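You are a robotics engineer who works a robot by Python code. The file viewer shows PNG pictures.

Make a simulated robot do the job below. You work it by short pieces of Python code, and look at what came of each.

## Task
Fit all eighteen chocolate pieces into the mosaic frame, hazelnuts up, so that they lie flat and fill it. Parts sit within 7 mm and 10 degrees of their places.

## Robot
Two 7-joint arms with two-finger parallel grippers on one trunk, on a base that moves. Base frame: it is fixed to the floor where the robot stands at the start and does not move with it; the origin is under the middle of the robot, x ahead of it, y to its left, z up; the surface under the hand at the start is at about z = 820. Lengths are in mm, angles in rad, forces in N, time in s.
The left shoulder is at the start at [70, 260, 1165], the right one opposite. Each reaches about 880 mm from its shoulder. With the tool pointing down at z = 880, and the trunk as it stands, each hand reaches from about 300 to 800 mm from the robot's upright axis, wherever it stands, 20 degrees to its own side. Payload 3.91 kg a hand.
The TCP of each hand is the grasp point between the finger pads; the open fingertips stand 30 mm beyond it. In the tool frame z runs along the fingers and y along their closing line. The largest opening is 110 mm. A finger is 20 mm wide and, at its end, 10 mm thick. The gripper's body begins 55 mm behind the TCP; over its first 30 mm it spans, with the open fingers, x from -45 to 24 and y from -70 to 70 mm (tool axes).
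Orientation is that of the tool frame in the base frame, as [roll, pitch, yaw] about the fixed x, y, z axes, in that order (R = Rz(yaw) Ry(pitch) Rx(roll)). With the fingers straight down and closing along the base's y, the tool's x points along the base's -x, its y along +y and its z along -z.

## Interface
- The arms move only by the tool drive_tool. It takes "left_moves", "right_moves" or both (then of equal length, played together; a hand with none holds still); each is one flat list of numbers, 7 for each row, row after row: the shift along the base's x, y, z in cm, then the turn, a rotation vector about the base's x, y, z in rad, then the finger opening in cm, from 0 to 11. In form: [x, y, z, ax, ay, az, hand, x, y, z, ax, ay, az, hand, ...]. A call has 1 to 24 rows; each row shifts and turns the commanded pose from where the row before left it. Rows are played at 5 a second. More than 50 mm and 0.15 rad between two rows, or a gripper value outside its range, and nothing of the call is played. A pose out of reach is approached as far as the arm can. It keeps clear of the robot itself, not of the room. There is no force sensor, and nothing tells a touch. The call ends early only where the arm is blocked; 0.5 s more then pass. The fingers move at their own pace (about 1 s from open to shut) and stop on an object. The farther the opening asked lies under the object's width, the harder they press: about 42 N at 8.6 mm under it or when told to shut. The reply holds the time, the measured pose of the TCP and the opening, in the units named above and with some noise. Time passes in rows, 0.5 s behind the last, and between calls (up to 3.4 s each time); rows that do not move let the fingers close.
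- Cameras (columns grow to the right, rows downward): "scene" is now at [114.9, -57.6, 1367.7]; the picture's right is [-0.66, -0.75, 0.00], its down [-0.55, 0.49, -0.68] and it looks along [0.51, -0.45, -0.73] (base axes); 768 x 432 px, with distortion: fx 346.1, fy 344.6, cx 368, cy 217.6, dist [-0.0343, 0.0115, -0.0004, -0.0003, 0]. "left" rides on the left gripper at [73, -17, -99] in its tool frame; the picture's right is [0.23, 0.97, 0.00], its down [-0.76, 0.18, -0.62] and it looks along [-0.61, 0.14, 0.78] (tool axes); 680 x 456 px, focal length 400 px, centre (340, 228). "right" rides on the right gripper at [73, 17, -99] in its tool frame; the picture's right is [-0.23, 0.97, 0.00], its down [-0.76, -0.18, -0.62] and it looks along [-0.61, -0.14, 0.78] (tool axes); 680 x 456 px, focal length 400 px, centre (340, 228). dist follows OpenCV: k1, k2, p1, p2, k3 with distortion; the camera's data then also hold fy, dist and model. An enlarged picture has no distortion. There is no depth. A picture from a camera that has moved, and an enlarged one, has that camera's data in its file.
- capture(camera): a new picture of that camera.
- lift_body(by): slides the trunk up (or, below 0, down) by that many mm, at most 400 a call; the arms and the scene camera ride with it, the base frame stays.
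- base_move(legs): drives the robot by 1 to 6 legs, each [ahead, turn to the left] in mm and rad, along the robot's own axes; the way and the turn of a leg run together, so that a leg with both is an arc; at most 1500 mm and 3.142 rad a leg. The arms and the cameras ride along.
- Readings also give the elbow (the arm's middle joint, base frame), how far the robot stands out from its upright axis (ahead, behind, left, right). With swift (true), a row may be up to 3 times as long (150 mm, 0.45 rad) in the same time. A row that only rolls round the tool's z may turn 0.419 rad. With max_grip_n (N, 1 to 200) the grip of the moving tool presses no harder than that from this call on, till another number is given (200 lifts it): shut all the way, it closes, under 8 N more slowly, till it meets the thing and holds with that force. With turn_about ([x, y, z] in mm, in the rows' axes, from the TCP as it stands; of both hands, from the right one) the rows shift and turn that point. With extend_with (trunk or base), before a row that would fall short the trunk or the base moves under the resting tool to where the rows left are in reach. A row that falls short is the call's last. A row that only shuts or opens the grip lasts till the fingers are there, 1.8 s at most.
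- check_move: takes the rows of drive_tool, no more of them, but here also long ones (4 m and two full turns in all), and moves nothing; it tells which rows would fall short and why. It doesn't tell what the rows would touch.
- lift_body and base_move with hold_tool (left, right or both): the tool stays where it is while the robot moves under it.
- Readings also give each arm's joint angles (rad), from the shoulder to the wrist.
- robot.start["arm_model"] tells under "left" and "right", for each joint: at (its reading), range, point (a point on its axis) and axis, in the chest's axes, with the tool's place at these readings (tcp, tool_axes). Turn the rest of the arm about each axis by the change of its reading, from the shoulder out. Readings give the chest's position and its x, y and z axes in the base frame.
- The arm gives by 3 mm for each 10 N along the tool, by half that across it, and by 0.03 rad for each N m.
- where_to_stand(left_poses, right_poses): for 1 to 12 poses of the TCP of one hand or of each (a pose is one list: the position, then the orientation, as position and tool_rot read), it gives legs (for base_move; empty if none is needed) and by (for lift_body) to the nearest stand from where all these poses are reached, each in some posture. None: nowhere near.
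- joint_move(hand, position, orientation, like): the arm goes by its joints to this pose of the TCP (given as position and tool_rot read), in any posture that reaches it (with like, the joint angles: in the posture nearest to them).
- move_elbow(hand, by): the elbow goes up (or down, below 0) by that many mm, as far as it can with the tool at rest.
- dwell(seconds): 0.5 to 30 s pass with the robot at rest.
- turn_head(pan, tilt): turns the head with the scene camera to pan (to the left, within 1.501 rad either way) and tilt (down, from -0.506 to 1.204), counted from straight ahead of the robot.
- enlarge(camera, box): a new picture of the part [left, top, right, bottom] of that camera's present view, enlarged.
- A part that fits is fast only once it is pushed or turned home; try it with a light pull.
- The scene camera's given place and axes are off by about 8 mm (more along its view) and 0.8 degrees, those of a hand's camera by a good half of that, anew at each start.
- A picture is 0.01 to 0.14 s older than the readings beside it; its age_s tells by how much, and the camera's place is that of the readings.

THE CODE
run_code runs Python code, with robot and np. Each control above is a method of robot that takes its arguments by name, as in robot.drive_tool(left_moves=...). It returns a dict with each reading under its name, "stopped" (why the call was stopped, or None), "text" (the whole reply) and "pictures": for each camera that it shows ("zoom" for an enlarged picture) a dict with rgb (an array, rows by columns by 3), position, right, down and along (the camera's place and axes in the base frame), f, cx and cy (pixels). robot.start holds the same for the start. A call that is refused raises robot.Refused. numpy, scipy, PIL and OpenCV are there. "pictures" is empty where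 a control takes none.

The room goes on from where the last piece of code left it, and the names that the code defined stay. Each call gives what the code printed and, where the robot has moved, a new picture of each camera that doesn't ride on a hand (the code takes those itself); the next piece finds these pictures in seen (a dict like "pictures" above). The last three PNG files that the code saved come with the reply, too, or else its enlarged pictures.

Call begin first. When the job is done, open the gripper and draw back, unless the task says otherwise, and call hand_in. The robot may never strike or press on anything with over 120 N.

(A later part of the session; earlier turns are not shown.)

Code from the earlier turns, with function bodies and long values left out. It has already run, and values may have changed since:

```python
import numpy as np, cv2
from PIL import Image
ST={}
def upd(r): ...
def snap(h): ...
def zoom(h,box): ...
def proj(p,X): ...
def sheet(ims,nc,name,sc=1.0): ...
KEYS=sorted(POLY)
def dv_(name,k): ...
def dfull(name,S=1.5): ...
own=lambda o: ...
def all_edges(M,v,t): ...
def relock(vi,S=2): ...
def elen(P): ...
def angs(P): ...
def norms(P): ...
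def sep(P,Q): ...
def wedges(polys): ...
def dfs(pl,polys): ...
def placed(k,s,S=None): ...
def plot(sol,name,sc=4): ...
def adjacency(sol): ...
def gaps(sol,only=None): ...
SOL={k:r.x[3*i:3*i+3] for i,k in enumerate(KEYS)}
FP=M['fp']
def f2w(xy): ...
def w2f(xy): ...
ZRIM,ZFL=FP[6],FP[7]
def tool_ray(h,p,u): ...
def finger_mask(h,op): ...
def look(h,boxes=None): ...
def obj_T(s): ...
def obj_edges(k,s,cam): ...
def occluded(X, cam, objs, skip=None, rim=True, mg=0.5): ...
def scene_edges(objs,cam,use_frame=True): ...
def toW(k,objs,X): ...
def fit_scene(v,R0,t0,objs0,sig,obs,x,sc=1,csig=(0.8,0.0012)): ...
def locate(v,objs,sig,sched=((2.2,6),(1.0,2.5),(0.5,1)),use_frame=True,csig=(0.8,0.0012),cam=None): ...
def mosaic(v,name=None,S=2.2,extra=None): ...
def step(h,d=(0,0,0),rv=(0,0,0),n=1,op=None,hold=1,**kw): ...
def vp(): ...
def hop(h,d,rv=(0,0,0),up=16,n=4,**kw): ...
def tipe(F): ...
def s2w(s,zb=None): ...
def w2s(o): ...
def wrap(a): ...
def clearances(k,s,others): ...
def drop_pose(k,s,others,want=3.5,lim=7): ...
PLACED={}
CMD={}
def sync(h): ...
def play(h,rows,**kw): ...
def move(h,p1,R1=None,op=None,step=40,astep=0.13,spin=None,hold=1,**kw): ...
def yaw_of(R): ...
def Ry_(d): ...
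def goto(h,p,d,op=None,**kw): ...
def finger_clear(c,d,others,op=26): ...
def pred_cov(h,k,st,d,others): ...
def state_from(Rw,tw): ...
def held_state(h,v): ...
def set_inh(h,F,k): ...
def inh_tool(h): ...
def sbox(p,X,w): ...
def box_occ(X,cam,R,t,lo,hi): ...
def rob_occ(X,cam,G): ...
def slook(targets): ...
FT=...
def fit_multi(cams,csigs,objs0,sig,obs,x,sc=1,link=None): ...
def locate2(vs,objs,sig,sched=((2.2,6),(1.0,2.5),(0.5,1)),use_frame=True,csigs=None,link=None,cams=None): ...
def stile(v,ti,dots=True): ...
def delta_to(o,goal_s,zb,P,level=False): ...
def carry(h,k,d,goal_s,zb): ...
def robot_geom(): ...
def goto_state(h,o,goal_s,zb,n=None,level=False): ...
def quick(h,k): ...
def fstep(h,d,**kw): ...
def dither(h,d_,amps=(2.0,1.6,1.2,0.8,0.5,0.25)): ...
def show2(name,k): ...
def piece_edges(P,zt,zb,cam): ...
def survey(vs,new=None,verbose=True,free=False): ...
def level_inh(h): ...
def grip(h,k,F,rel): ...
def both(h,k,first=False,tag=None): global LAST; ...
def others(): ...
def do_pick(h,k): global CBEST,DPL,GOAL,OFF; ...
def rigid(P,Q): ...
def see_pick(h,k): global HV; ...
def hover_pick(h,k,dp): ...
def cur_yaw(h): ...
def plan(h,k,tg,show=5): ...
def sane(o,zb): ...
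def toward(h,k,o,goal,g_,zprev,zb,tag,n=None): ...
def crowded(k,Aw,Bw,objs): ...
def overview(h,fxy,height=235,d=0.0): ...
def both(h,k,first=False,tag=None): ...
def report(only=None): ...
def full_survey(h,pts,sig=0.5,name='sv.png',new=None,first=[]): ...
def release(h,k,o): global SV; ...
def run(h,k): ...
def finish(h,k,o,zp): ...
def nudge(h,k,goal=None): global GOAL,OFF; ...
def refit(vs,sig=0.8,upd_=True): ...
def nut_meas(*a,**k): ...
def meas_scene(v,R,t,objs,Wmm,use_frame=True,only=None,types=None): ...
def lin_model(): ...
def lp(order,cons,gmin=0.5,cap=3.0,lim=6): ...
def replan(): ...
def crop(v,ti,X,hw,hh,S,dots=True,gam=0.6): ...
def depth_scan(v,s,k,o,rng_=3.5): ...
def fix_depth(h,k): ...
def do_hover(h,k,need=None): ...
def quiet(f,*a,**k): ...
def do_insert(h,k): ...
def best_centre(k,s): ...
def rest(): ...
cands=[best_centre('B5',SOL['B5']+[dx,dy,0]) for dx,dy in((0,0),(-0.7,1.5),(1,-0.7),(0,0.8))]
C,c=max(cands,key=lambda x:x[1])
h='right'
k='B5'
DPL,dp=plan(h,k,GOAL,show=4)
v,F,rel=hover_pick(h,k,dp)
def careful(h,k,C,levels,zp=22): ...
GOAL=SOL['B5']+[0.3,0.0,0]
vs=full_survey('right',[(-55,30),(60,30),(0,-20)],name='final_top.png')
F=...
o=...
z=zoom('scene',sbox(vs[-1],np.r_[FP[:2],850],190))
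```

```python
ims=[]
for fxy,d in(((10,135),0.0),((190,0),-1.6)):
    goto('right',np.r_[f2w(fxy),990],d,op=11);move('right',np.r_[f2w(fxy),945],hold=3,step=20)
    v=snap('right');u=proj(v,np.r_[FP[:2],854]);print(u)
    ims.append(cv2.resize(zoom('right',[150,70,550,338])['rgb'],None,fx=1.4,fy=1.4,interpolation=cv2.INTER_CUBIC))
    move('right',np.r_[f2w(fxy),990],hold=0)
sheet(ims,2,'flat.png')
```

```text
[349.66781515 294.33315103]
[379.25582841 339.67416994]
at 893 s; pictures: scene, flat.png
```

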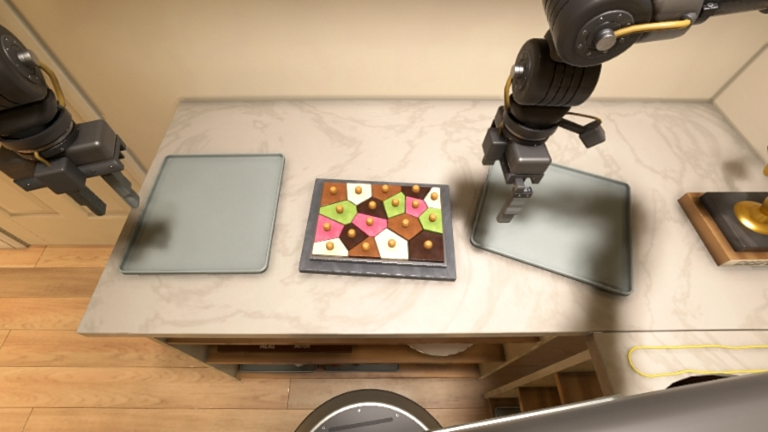

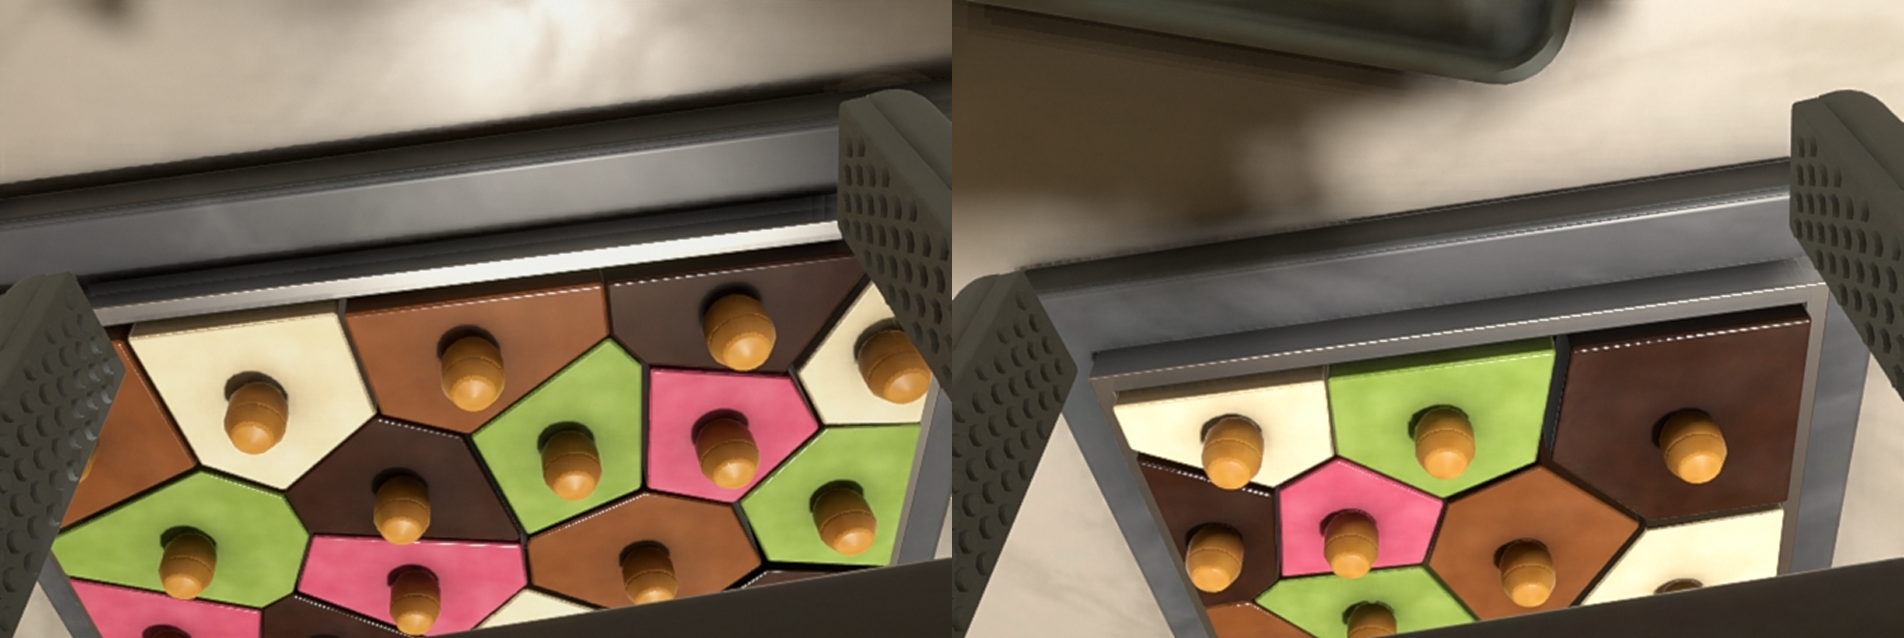

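```python
goto('right',[400,-745,1080],0.0,op=11)
move('left',CMD['left'][0]+[0,0,40],op=11)
upd(robot.dwell(seconds=2))
upd(robot.turn_head(pan=-1.25,tilt=0.6));a=robot.capture(camera='scene')['pictures']['scene']['rgb']
upd(robot.turn_head(pan=-0.17,tilt=0.95));upd(robot.dwell(seconds=1))
s=slook(FT);F=locate2([s],dict(PLACED),{l:np.array([1,1,1e-5,0.02,1e-6,1e-6]) for l in PLACED})
print('max offset',max(np.linalg.norm((w2s(F['objs'][l])-SOL[l])[:2]) for l in KEYS),'max turn',max(abs(np.degrees(wrap((w2s(F['objs'][l])-SOL[l])[2]))) for l in KEYS),'frame',s['fit']['dt'].round(1))
z=zoom('scene',sbox(s,np.r_[FP[:2],850],200))['rgb']
Image.fromarray(np.hstack([a,z[:432]])).save('last.png');print(ST['left_opening'],ST['right_opening'],ST['left_position'],ST['right_position'])
```

```text
max offset 1.9863425925799751 max turn 0.48814810700757416 frame [ 3.6 -2.2  0.1]
110.1 109.9 [572.7, -112.9, 1080.2] [399.9, -745.6, 1081.6]
at 904 s; pictures: scene, last.png
```

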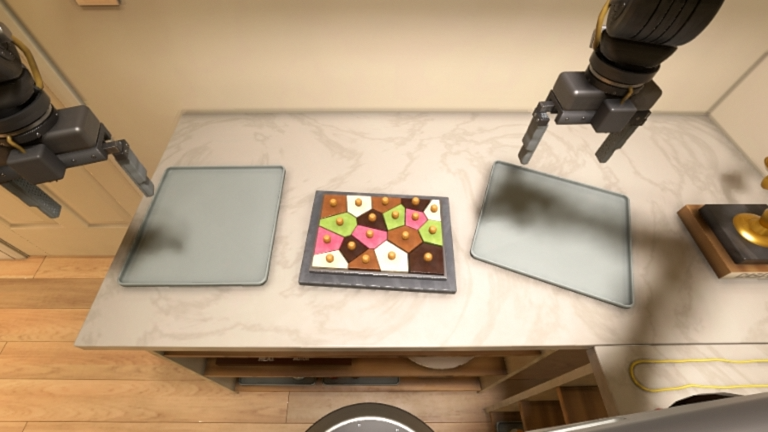

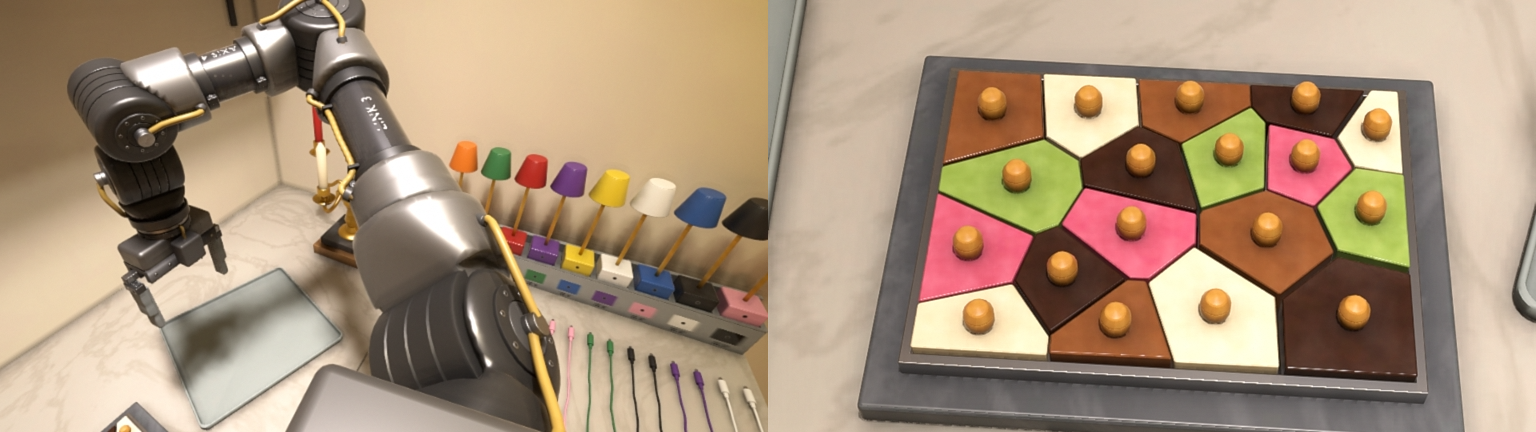

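Request:
hand_in()

```text
Handed in.
```

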